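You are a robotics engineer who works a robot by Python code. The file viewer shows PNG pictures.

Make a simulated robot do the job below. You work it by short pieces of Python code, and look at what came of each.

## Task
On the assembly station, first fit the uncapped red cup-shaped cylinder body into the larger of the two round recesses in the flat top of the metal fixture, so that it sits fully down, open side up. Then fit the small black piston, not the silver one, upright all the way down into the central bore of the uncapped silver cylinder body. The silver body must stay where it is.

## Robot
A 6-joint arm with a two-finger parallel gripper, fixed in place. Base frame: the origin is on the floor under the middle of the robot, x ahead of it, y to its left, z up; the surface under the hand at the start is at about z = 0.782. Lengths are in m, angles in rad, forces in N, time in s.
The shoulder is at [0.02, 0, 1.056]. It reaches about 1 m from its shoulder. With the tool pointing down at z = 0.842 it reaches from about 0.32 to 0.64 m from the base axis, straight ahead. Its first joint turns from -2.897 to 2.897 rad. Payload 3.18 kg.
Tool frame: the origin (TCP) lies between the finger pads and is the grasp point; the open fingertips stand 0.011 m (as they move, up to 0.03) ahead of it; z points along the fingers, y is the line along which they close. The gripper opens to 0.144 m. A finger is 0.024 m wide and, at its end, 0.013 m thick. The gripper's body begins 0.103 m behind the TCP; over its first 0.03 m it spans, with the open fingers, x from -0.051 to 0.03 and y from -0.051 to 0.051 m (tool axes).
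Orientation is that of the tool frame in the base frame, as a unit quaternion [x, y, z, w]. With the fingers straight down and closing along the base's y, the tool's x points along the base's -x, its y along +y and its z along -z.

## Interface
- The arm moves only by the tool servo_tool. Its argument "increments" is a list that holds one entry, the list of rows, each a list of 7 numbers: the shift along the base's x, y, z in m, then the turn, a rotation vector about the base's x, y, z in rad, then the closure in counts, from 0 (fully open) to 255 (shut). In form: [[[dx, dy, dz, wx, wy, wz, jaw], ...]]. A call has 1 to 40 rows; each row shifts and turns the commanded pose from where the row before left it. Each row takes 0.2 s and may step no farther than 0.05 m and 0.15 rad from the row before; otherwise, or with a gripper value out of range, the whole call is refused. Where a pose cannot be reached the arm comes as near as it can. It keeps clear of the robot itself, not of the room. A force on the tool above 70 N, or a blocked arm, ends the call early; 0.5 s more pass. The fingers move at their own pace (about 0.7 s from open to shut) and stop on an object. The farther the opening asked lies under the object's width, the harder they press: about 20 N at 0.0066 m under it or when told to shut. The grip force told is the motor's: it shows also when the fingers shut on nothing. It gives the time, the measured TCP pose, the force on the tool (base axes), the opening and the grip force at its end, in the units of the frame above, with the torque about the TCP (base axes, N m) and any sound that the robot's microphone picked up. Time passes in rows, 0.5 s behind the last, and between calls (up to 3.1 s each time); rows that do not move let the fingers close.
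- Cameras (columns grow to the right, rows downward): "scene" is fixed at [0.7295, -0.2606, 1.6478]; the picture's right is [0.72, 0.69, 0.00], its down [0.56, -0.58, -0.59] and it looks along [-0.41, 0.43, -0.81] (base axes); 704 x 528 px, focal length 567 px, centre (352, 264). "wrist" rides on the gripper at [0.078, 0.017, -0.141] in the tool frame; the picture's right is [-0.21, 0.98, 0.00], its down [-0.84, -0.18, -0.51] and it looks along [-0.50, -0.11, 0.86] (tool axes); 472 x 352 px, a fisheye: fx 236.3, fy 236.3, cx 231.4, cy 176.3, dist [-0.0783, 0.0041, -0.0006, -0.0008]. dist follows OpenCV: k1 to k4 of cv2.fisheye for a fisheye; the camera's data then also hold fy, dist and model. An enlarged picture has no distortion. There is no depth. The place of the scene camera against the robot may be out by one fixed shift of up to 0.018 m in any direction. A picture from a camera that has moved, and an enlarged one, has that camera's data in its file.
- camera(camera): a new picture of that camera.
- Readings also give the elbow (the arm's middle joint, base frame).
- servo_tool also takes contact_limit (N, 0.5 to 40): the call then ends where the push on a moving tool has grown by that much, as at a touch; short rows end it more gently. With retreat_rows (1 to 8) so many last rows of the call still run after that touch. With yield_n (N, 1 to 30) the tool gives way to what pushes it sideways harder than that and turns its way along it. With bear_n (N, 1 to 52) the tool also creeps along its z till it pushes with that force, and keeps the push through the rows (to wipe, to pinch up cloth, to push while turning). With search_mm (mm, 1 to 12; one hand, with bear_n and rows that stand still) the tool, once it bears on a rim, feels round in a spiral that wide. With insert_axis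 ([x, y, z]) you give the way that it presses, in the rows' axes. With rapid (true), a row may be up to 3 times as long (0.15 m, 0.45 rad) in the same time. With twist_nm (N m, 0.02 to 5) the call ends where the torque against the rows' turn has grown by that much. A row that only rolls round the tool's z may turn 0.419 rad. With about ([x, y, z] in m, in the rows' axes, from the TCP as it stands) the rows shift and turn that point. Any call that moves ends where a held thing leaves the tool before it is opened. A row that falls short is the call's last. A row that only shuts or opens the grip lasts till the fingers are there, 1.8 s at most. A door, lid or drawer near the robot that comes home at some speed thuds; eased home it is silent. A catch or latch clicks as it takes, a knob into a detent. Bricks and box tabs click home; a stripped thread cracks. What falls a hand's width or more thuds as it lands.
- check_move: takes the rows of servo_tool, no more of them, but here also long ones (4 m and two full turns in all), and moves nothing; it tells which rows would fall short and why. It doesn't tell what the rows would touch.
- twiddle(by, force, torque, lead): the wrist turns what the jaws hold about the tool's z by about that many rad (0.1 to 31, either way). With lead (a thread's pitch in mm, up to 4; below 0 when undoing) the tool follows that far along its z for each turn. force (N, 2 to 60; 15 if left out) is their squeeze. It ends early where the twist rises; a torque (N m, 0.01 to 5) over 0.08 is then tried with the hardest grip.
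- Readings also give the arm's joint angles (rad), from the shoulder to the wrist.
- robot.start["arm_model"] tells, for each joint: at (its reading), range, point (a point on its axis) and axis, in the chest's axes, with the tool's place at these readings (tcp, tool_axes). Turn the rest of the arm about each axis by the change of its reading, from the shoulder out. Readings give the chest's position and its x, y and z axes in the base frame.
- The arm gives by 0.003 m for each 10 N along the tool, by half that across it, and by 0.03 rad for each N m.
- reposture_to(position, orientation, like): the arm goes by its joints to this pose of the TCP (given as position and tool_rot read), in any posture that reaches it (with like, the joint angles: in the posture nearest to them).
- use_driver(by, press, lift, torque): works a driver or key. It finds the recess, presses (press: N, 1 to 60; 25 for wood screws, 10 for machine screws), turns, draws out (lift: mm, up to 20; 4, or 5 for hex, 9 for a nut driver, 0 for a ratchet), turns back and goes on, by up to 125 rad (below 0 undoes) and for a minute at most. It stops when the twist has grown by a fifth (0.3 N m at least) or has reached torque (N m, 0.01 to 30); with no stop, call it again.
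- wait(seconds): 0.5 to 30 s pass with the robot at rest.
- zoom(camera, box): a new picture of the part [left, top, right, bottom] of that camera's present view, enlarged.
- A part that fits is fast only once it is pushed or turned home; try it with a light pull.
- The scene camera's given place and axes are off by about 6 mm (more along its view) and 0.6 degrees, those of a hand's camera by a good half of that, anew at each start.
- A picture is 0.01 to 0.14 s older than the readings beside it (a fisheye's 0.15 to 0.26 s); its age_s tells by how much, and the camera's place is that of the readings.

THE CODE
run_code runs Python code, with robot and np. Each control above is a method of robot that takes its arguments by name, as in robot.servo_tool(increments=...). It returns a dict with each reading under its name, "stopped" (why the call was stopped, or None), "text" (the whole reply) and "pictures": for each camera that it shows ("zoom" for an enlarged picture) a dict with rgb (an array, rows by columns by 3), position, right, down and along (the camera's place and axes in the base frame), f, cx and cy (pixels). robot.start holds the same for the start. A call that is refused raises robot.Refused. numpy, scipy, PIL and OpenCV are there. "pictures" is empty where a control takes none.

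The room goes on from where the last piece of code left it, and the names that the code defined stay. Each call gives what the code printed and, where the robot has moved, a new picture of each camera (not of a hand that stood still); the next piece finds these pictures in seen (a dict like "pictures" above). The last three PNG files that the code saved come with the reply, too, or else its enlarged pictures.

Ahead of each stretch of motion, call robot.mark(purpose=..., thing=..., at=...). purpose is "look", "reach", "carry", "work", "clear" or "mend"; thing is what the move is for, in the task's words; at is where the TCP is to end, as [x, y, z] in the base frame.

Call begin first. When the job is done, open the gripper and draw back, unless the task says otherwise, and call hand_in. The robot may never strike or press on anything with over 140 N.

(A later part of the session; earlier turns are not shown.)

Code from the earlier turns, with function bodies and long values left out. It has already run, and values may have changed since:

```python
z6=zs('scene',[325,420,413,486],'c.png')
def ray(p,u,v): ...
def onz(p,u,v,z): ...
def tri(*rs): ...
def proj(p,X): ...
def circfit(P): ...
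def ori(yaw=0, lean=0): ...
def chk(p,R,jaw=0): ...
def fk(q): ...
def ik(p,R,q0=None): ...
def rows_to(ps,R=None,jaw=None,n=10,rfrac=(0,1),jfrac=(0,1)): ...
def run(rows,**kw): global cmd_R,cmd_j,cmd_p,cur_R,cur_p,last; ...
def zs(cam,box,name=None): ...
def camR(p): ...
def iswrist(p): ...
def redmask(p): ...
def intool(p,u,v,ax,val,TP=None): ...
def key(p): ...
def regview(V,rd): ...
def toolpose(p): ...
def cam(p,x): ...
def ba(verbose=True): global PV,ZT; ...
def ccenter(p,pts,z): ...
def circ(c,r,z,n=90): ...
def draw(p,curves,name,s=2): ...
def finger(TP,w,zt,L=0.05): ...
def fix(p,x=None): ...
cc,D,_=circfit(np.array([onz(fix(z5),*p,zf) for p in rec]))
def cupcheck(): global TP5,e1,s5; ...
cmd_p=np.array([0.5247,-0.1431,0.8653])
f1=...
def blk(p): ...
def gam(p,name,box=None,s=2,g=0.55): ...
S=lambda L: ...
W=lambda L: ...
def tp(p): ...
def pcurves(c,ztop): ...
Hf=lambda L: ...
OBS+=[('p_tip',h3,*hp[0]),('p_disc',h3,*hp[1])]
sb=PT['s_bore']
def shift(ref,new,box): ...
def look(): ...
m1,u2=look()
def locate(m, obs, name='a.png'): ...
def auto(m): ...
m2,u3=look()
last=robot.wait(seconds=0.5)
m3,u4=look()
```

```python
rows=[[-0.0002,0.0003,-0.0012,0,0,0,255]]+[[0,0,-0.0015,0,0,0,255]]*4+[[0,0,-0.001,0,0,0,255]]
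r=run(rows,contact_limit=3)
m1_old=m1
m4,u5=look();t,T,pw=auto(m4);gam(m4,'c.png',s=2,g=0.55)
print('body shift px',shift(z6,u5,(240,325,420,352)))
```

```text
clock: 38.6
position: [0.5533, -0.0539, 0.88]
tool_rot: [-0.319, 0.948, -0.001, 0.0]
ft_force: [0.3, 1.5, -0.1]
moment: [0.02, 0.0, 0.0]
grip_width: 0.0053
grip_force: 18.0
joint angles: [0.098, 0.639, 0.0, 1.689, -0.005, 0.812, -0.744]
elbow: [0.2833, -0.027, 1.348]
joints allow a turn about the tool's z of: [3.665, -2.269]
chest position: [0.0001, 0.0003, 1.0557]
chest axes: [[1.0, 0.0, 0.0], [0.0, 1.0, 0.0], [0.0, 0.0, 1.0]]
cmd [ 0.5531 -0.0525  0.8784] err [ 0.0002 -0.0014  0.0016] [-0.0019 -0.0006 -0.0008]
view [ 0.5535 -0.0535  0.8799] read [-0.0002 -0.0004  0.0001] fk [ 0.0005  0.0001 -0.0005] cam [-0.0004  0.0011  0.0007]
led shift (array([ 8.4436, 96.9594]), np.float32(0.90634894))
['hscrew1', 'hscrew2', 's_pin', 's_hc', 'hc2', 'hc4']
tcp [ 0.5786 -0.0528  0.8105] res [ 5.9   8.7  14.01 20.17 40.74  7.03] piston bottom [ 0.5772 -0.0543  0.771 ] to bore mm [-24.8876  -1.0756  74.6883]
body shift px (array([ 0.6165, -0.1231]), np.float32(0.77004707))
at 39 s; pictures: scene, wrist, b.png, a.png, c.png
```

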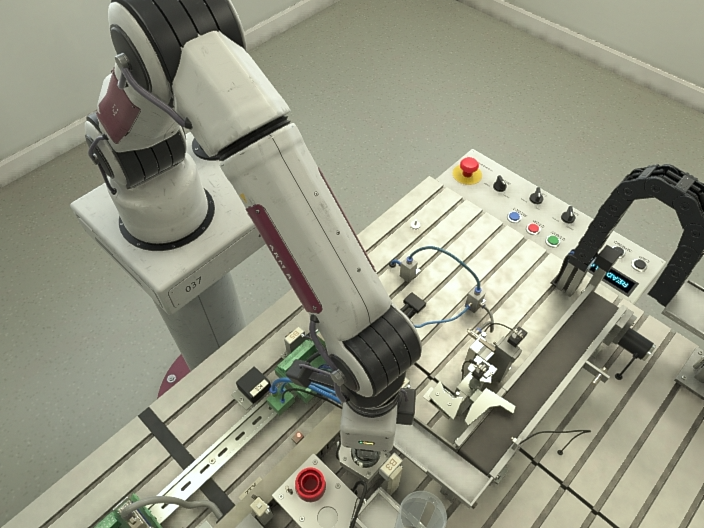

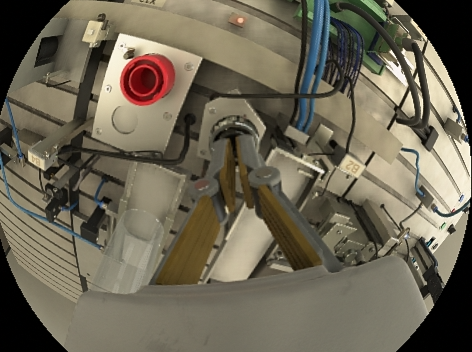

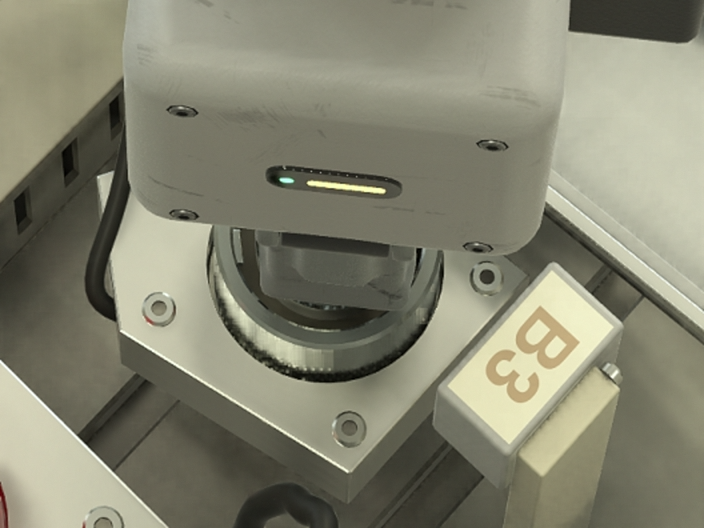

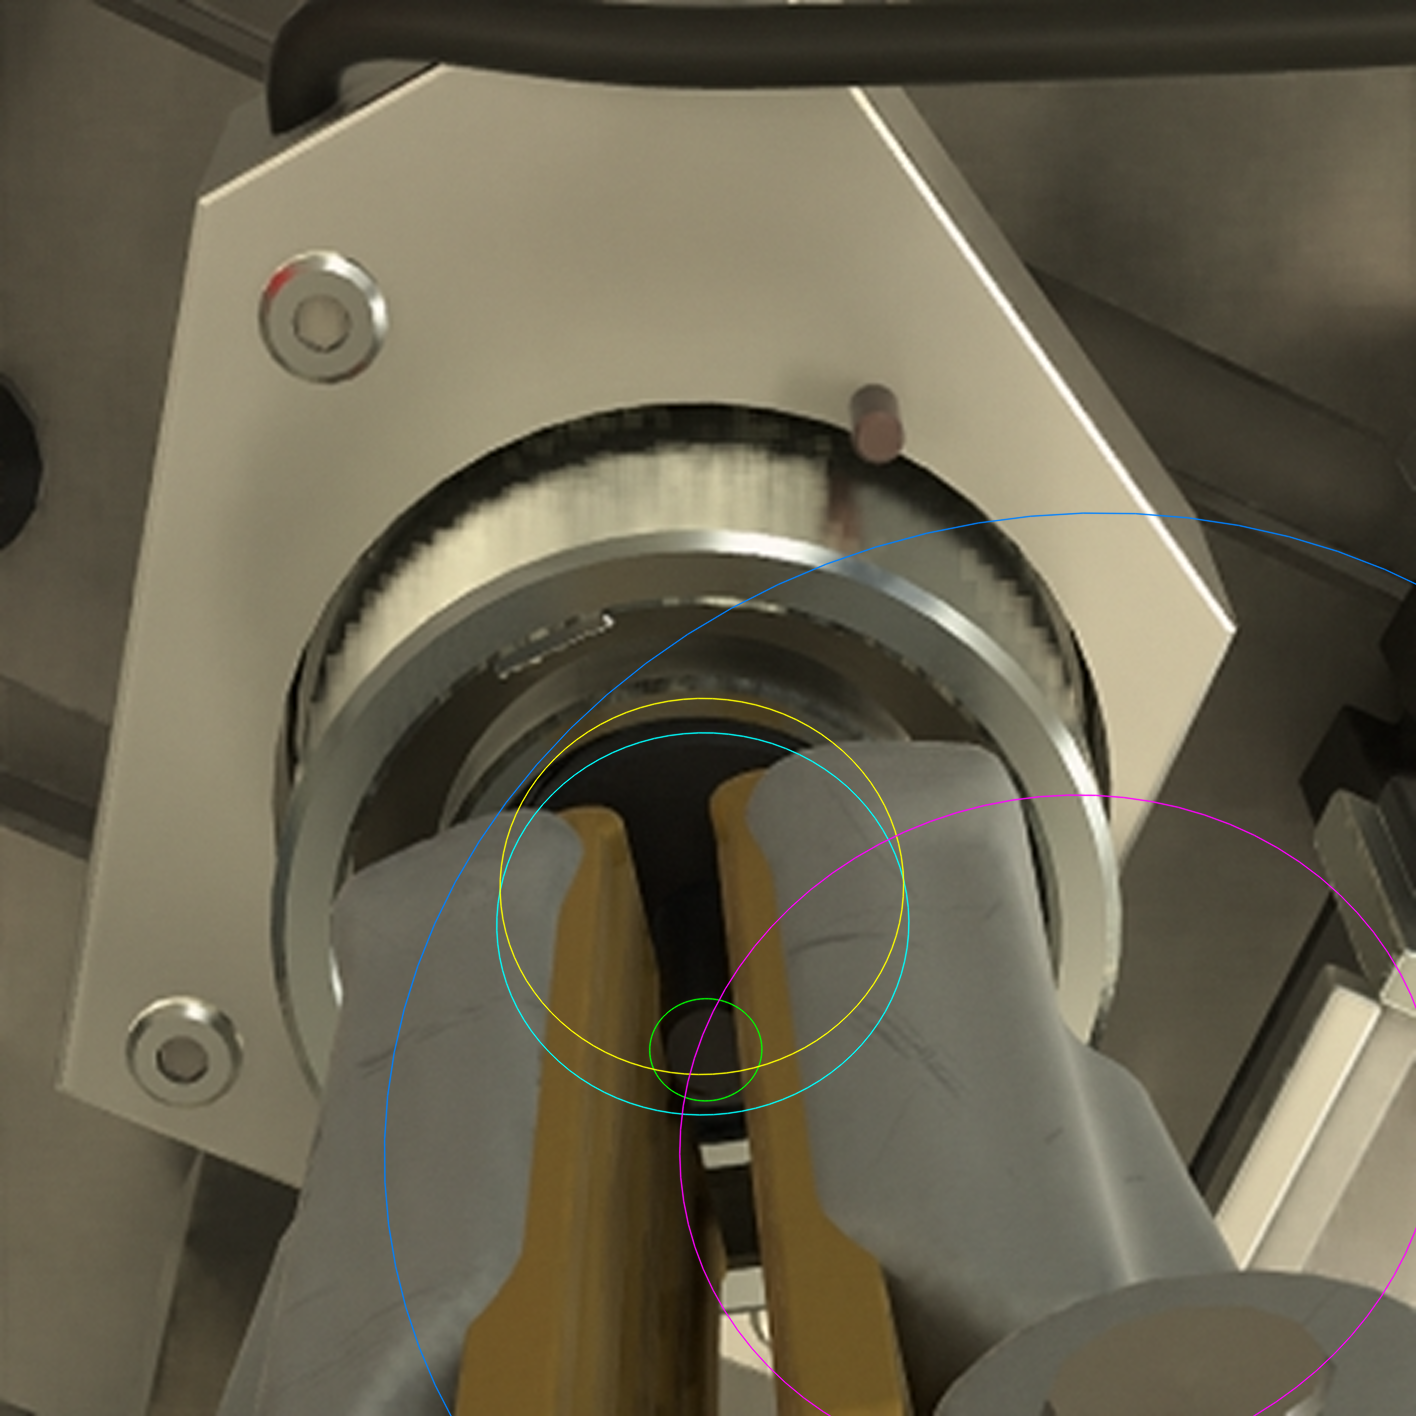

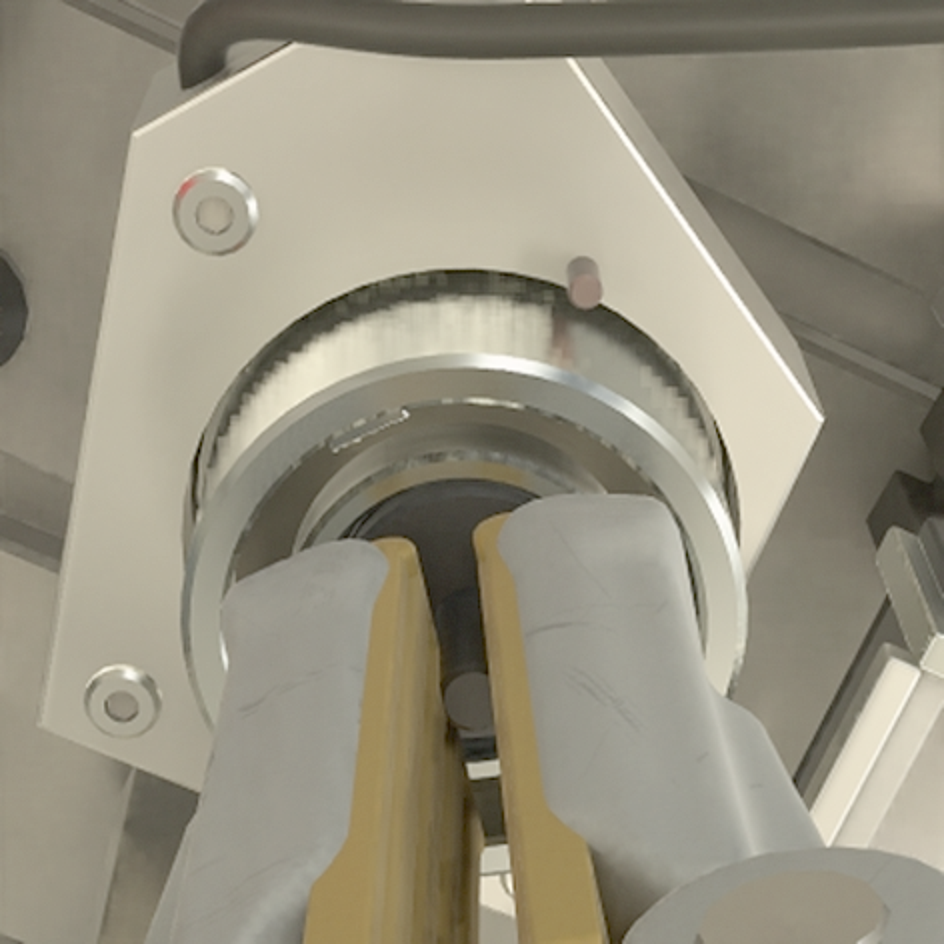

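```python
r=run([[0,0.0001,-0.0012,0,0,0,255],[0,0.0001,-0.0012,0,0,0,255],[0,0,-0.0006,0,0,0,255],[0,0,0,0,0,0,255],[0,0,0,0,0,0,255]],contact_limit=3)
m5,u6=look()
```

```text
clock: 39.8
position: [0.5531, -0.0528, 0.876]
tool_rot: [-0.319, 0.948, -0.001, 0.0]
ft_force: [0.1, 0.5, 0.9]
mean force: [0.34, -0.08, 0.45]
moment: [-0.01, 0.02, 0.03]
grip_width: 0.0053
grip_force: 18.2
joint angles: [0.098, 0.644, 0.0, 1.691, -0.005, 0.805, -0.744]
elbow: [0.2877, -0.0249, 1.3499]
joints allow a turn about the tool's z of: [3.665, -2.269]
chest position: [0.0001, 0.0003, 1.0557]
chest axes: [[1.0, 0.0, 0.0], [0.0, 1.0, 0.0], [0.0, 0.0, 1.0]]
cmd [ 0.5531 -0.0523  0.8754] err [ 0.     -0.0005  0.0006] [-0.0019 -0.0006 -0.0008]
view [ 0.5535 -0.0529  0.8762] read [-0.0004  0.0001 -0.0002] fk [ 0.0005 -0.0006  0.    ] cam [0.0002 0.001  0.0005]
led shift (array([  7.1542, 105.1652]), np.float32(0.8926489))
at 40 s; pictures: scene, wrist, b.png, a.png
```

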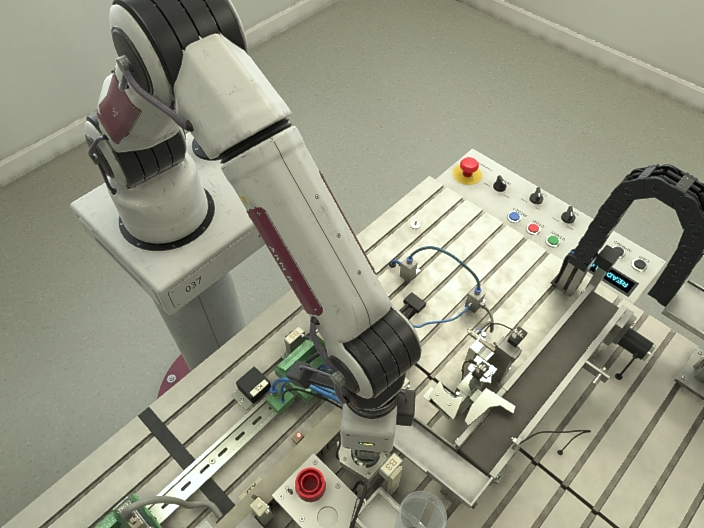

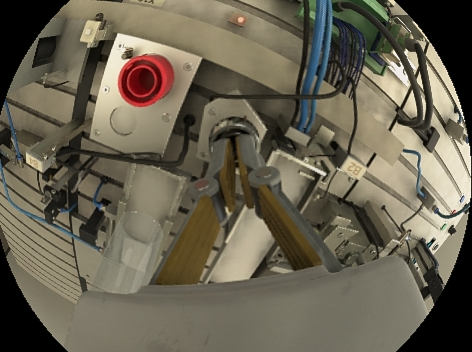

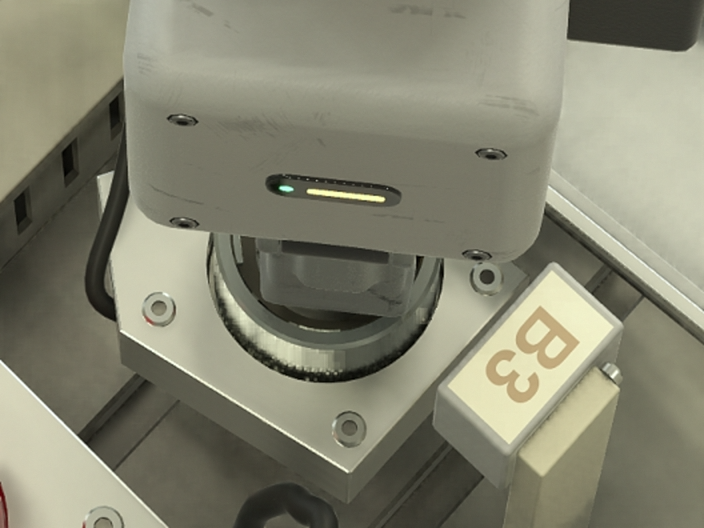

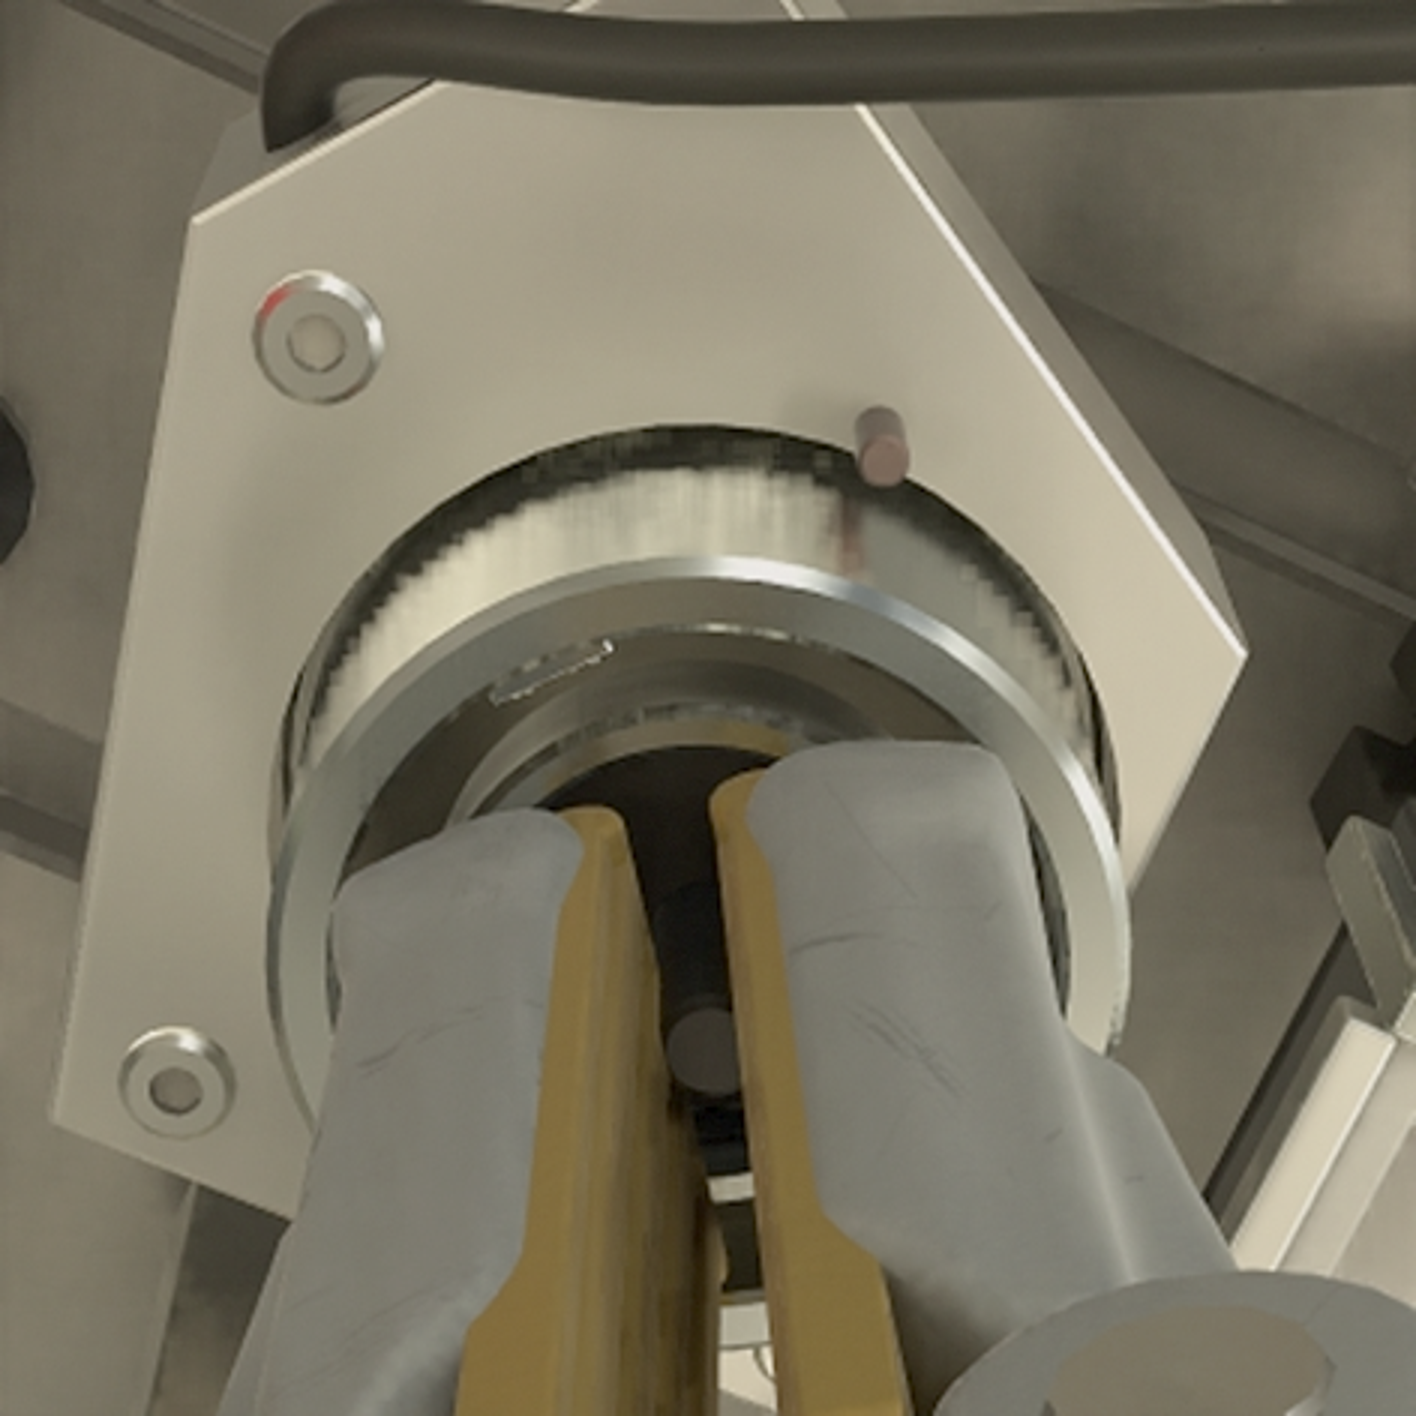

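```python
robot.mark(purpose='clear',thing='black piston',at=[0.553,-0.053,0.91])
r=run([[0,0,0.0006,0,0,0,230],[0,0,0,0,0,0,230],[0,0,0,0,0,0,230]])
m6,u7=look()
```

```text
clock: 41.2
position: [0.5535, -0.0538, 0.8776]
tool_rot: [-0.319, 0.948, -0.001, 0.0]
ft_force: [-0.2, -0.2, 1.2]
mean force: [0.02, -0.29, 0.91]
moment: [0.02, -0.05, -0.07]
grip_width: 0.014
grip_force: 0.0
joint angles: [0.099, 0.641, 0.0, 1.695, -0.003, 0.805, -0.747]
elbow: [0.285, -0.0267, 1.3487]
joints allow a turn about the tool's z of: [3.665, -2.269]
chest position: [0.0001, 0.0003, 1.0557]
chest axes: [[1.0, 0.0, 0.0], [0.0, 1.0, 0.0], [0.0, 0.0, 1.0]]
cmd [ 0.5531 -0.0523  0.876 ] err [ 0.0004 -0.0015  0.0016] [-0.0019 -0.0006 -0.0008]
view [ 0.5531 -0.0538  0.8774] read [ 0.0004 -0.      0.0002] fk [-0.0004  0.0003 -0.0007] cam [-0.0004 -0.0005  0.0012]
led shift (array([  0.7621, 102.8678]), np.float32(0.88598883))
at 41 s; pictures: scene, wrist, b.png, a.png
```

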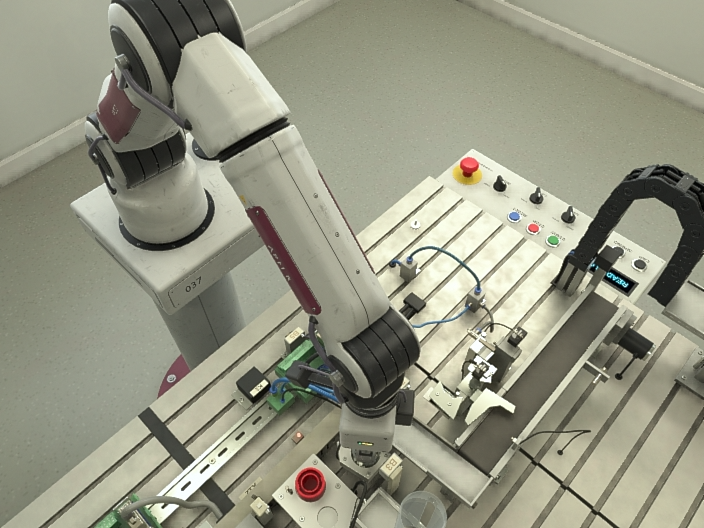

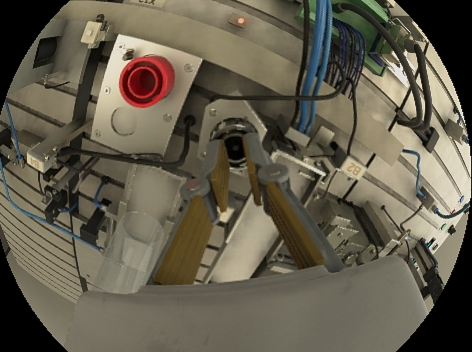

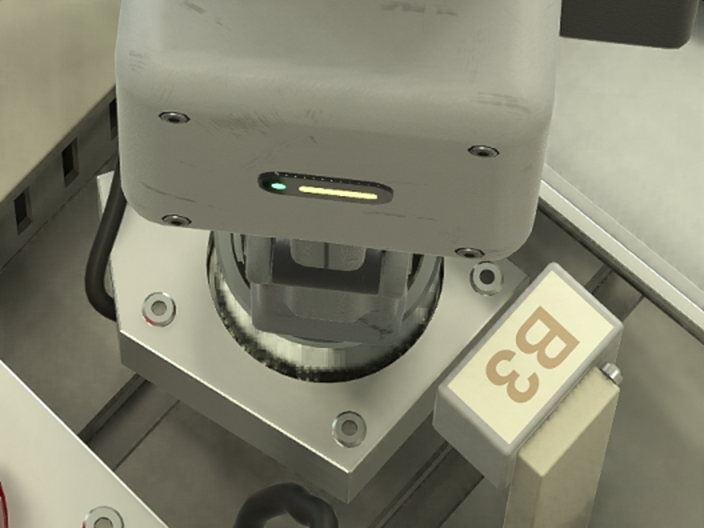

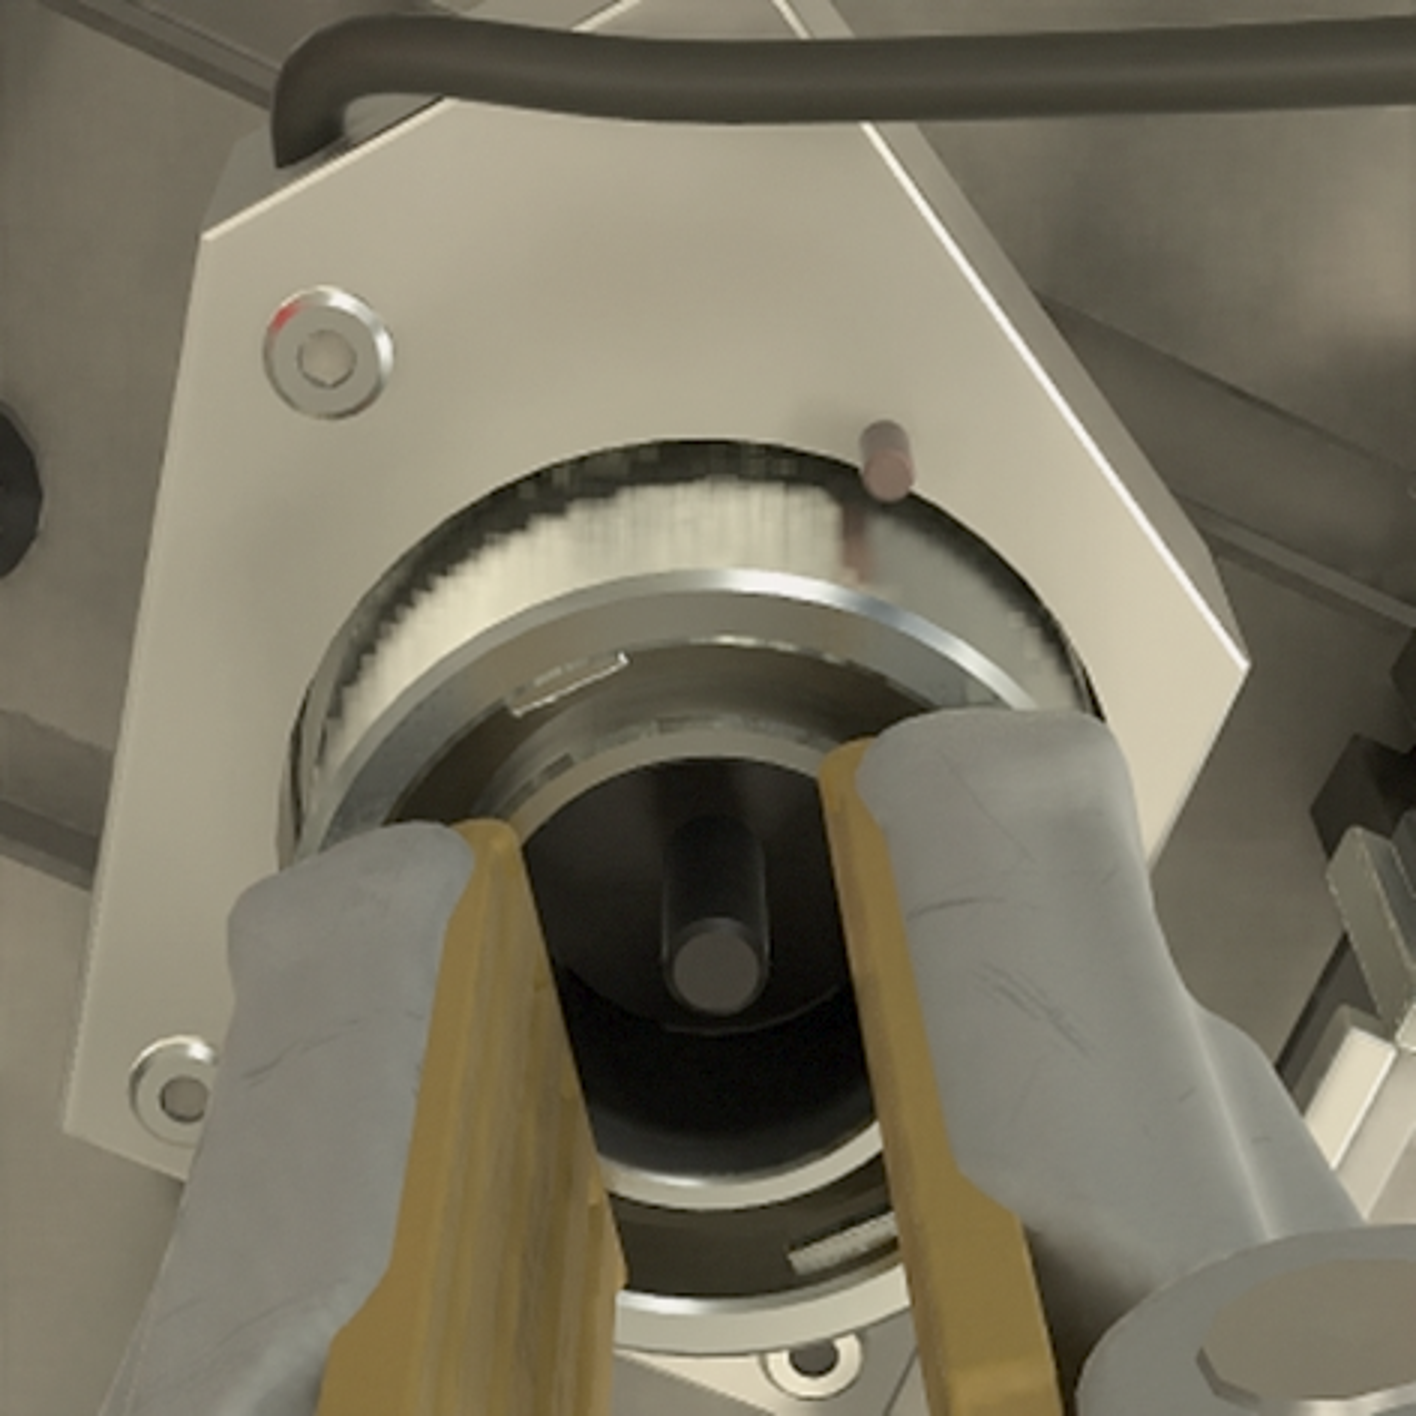

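```python
E=[0.475,-0.035,0.96]
robot.mark(purpose='clear',thing='black piston',at=E)
rows=rows_to([cmd_p+[0,0,0.025],[0.535,-0.049,0.93],E],None,0,n=11,jfrac=(0.25,1))
c=robot.check_move(increments=[rows]);print(c['text'])
if c['text'].startswith('every'):
    r=run(rows)
    last=robot.wait(seconds=0.5)
    v1=zs('scene',[325,420,413,486]);v2=zs('scene',[270,445,358,511])
    wv=robot.camera(camera='wrist')['pictures']['wrist'];regview(wv,last)
    a=proj(fix(wv),sb)[0];b=proj(fix(wv),[cc[0],cc[1],0.84])[0]
    n1=zs('wrist',[int(a[0])-30,int(a[1])-30,int(a[0])+30,int(a[1])+30]);n2=zs('wrist',[int(b[0])-35,int(b[1])-35,int(b[0])+35,int(b[1])+35])
    gam(v1,'a.png',(190,100,470,400),4,0.6);gam(v2,'b.png',s=1,g=0.9);gam(n1,'c.png',g=0.6)
```

```text
every row is in reach
clock: 43.9
position: [0.4783, -0.0363, 0.9595]
tool_rot: [-0.319, 0.948, -0.002, -0.001]
ft_force: [-0.1, -0.3, 0.1]
moment: [0.01, 0.0, 0.02]
grip_width: 0.1438
grip_force: 0.0
joint angles: [0.075, 0.361, 0.0, 1.901, -0.005, 0.88, -0.721]
elbow: [0.1943, -0.0137, 1.4098]
joints allow a turn about the tool's z of: [3.665, -2.269]
chest position: [0.0001, 0.0003, 1.0557]
chest axes: [[1.0, 0.0, 0.0], [0.0, 1.0, 0.0], [0.0, 0.0, 1.0]]
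cmd [ 0.475 -0.035  0.96 ] err [ 0.0033 -0.0013 -0.0005] [-0.0044  0.0006 -0.0008]
view [ 0.4775 -0.0361  0.9593] read [ 0.0006 -0.0002  0.0001] fk [-0.      0.0007 -0.0004] cam [-0.0018 -0.0009  0.0006]
at 44 s; pictures: scene, wrist, a.png, b.png, c.png
```

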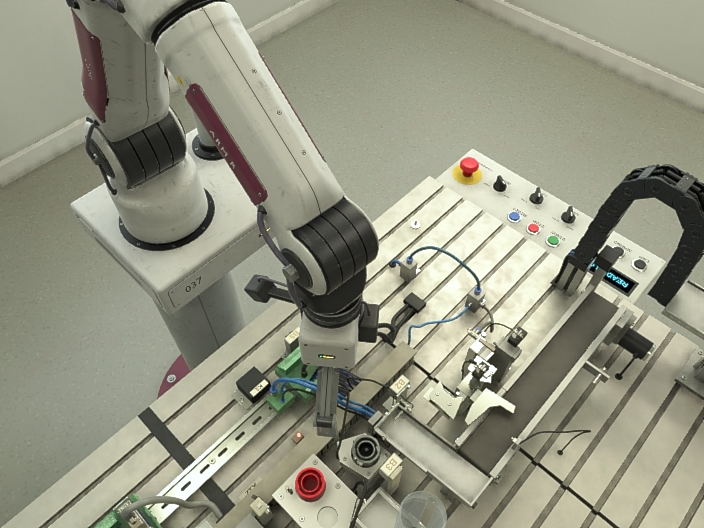

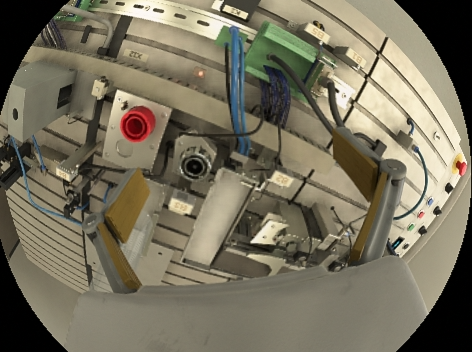

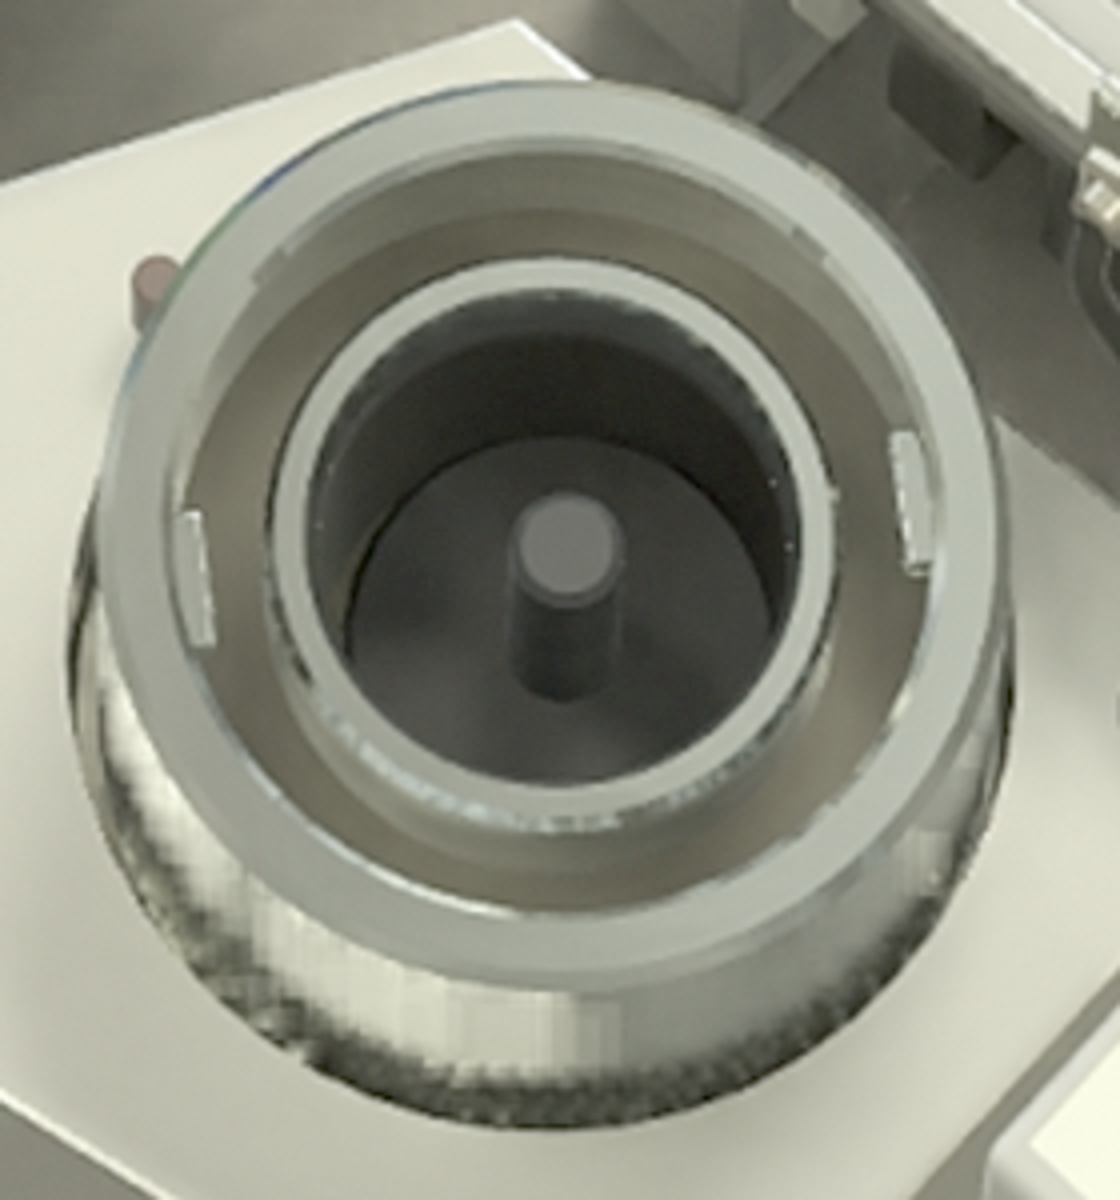

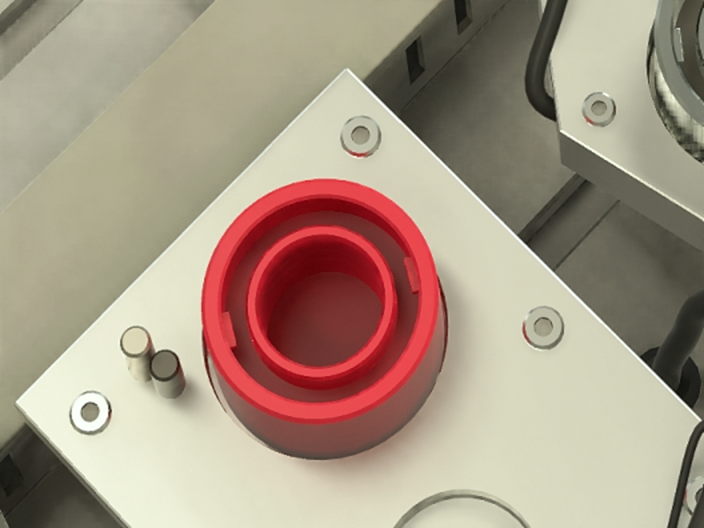

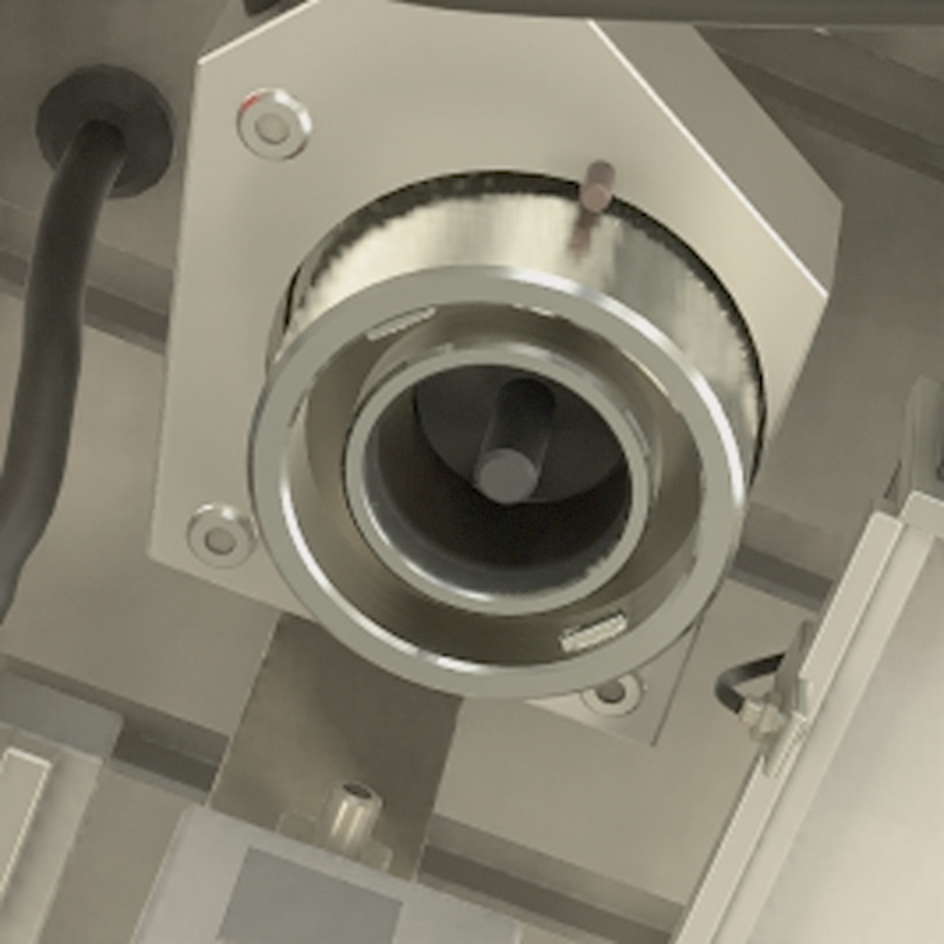

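```python
OBS+=[('hscrew1',n1,270/2,128/2),('hscrew2',n1,219/2,539/2),('s_pin',n1,595/2,197/2),('s_hc',n1,829/2,299/2),('hc4',n1,198/2,63/2),('hc2',n1,148/2,556/2),
('z_rod',n1,507/2,477/2),('z_rod',v1,*S([(567,544)])[0]),
('z_bore',n1,*ccenter(n1,Hf([(362,468),(485,364),(632,495),(510,597),(400,390),(595,405),(400,555),(595,570)]),0.846)),('z_bore',v1,*ccenter(v1,S([(303,538),(803,538),(554,288),(552,788)]),0.846))]
red_v2=[(248,302),(396,302),(323,226),(321,377)];red_f1=[(158,372),(277,368),(218,320),(217,420)]
OBS+=[('z_redinner',v2,*ccenter(v2,red_v2,0.85)),('z_redinner',f1,*ccenter(f1,red_f1,0.85))]
CAL,PT=ba(('z_','s_bore','fhole','fc','p_'))
print('rod top below bore mouth mm',1e3*(PT['z_bore'][2]-PT['z_rod'][2]),'body moved mm',1e3*(PT['z_bore']-PT['s_bore']))
print('red inner ring above recess floor mm',1e3*(PT['z_redinner']-PT['fhole']))
c=PT['z_redinner'];zf0=PT['fhole'][2]
draw(n2,[circ(c,0.0197,zf0+0.025),circ(PT['fhole'],0.0212,zf0+0.005)],'a.png')
zs('scene',[400,150,660,310],'b.png');
```

```text
cal [-0.003  -0.0035  0.0039 -0.003  -0.0053  0.0058 -0.0071  0.007  -0.0071 -0.0001 -0.0063  0.0031  0.0119  0.0003  0.0291  0.0285  0.0102] ['32', '65', 'open']
sd  [0.0004 0.0004 0.0008 0.0021 0.0021 0.0013 0.0025 0.0015 0.0015 0.002  0.0027 0.0023 0.0001 0.0002 0.0011 0.001  0.0008]
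finger res [0.6 0.6 0.9 0.7 0.7 0.3 0.1 1.1 0.5 0.3 0.3 0.7 0.6]
corner2 [0.2804 0.4781 0.7817] [0.0006 0.0006 0.001 ] [1.  0.2 3.3 2. ]
fc1 [ 0.4992 -0.186   0.8319] [0.0005 0.0004 0.0012] [0.1 0.2 0.3 0.2]
fc2 [ 0.4994 -0.1073  0.8318] [0.0005 0.0005 0.0011] [0.2 0.9 1. ]
fcup [ 0.5289 -0.1411  0.9014] [0.0005 0.0004 0.001 ] [1.  0.8]
fhole [ 0.5289 -0.1413  0.8268] [0.0006 0.0005 0.0012] [0. 0.]
p_disc [0.4039 0.4295 0.7854] [0.0005 0.0004 0.0011] [0.7 0.1 0.6]
p_tip [0.4042 0.4296 0.7992] [0.0005 0.0004 0.0011] [0.1 0.6 0.2]
s_bore [ 0.5524 -0.0553  0.8457] [0.0005 0.0004 0.001 ] [0.3 0.3 0.1]
z_bore [ 0.5523 -0.055   0.8453] [0.0005 0.0004 0.0011] [0.2 0.4]
z_redinner [ 0.5294 -0.1409  0.8502] [0.0005 0.0004 0.0011] [0.1 0.1]
z_rod [ 0.5526 -0.0543  0.8434] [0.0005 0.0004 0.0011] [0.2 0.4]
rod top below bore mouth mm 1.9186797480853501 body moved mm [-0.0844  0.3692 -0.3174]
red inner ring above recess floor mm [ 0.5393  0.3864 23.3215]
at 44 s; pictures: a.png, b.png
```

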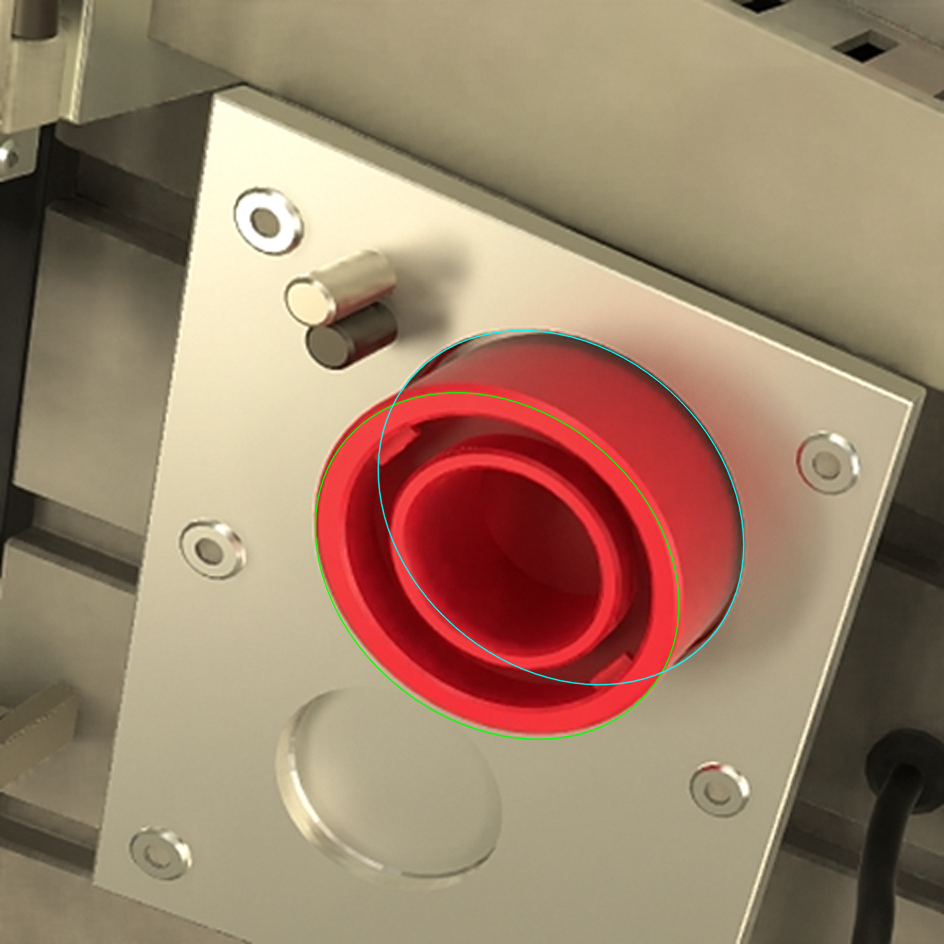

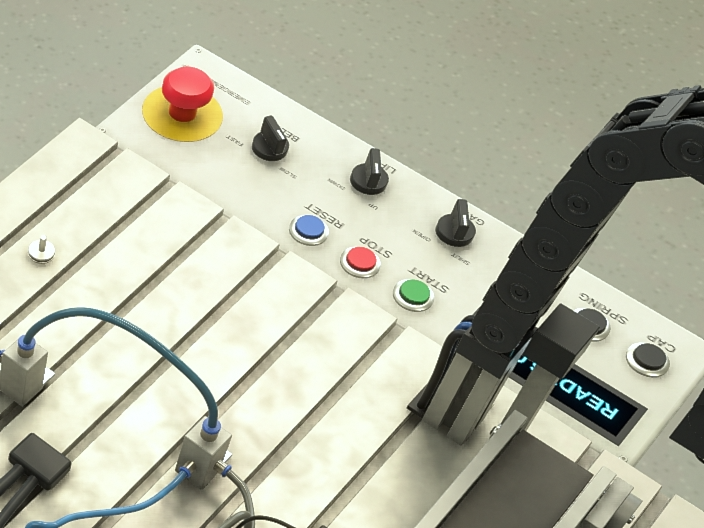

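Request:
hand_in()

```text
Handed in.
```

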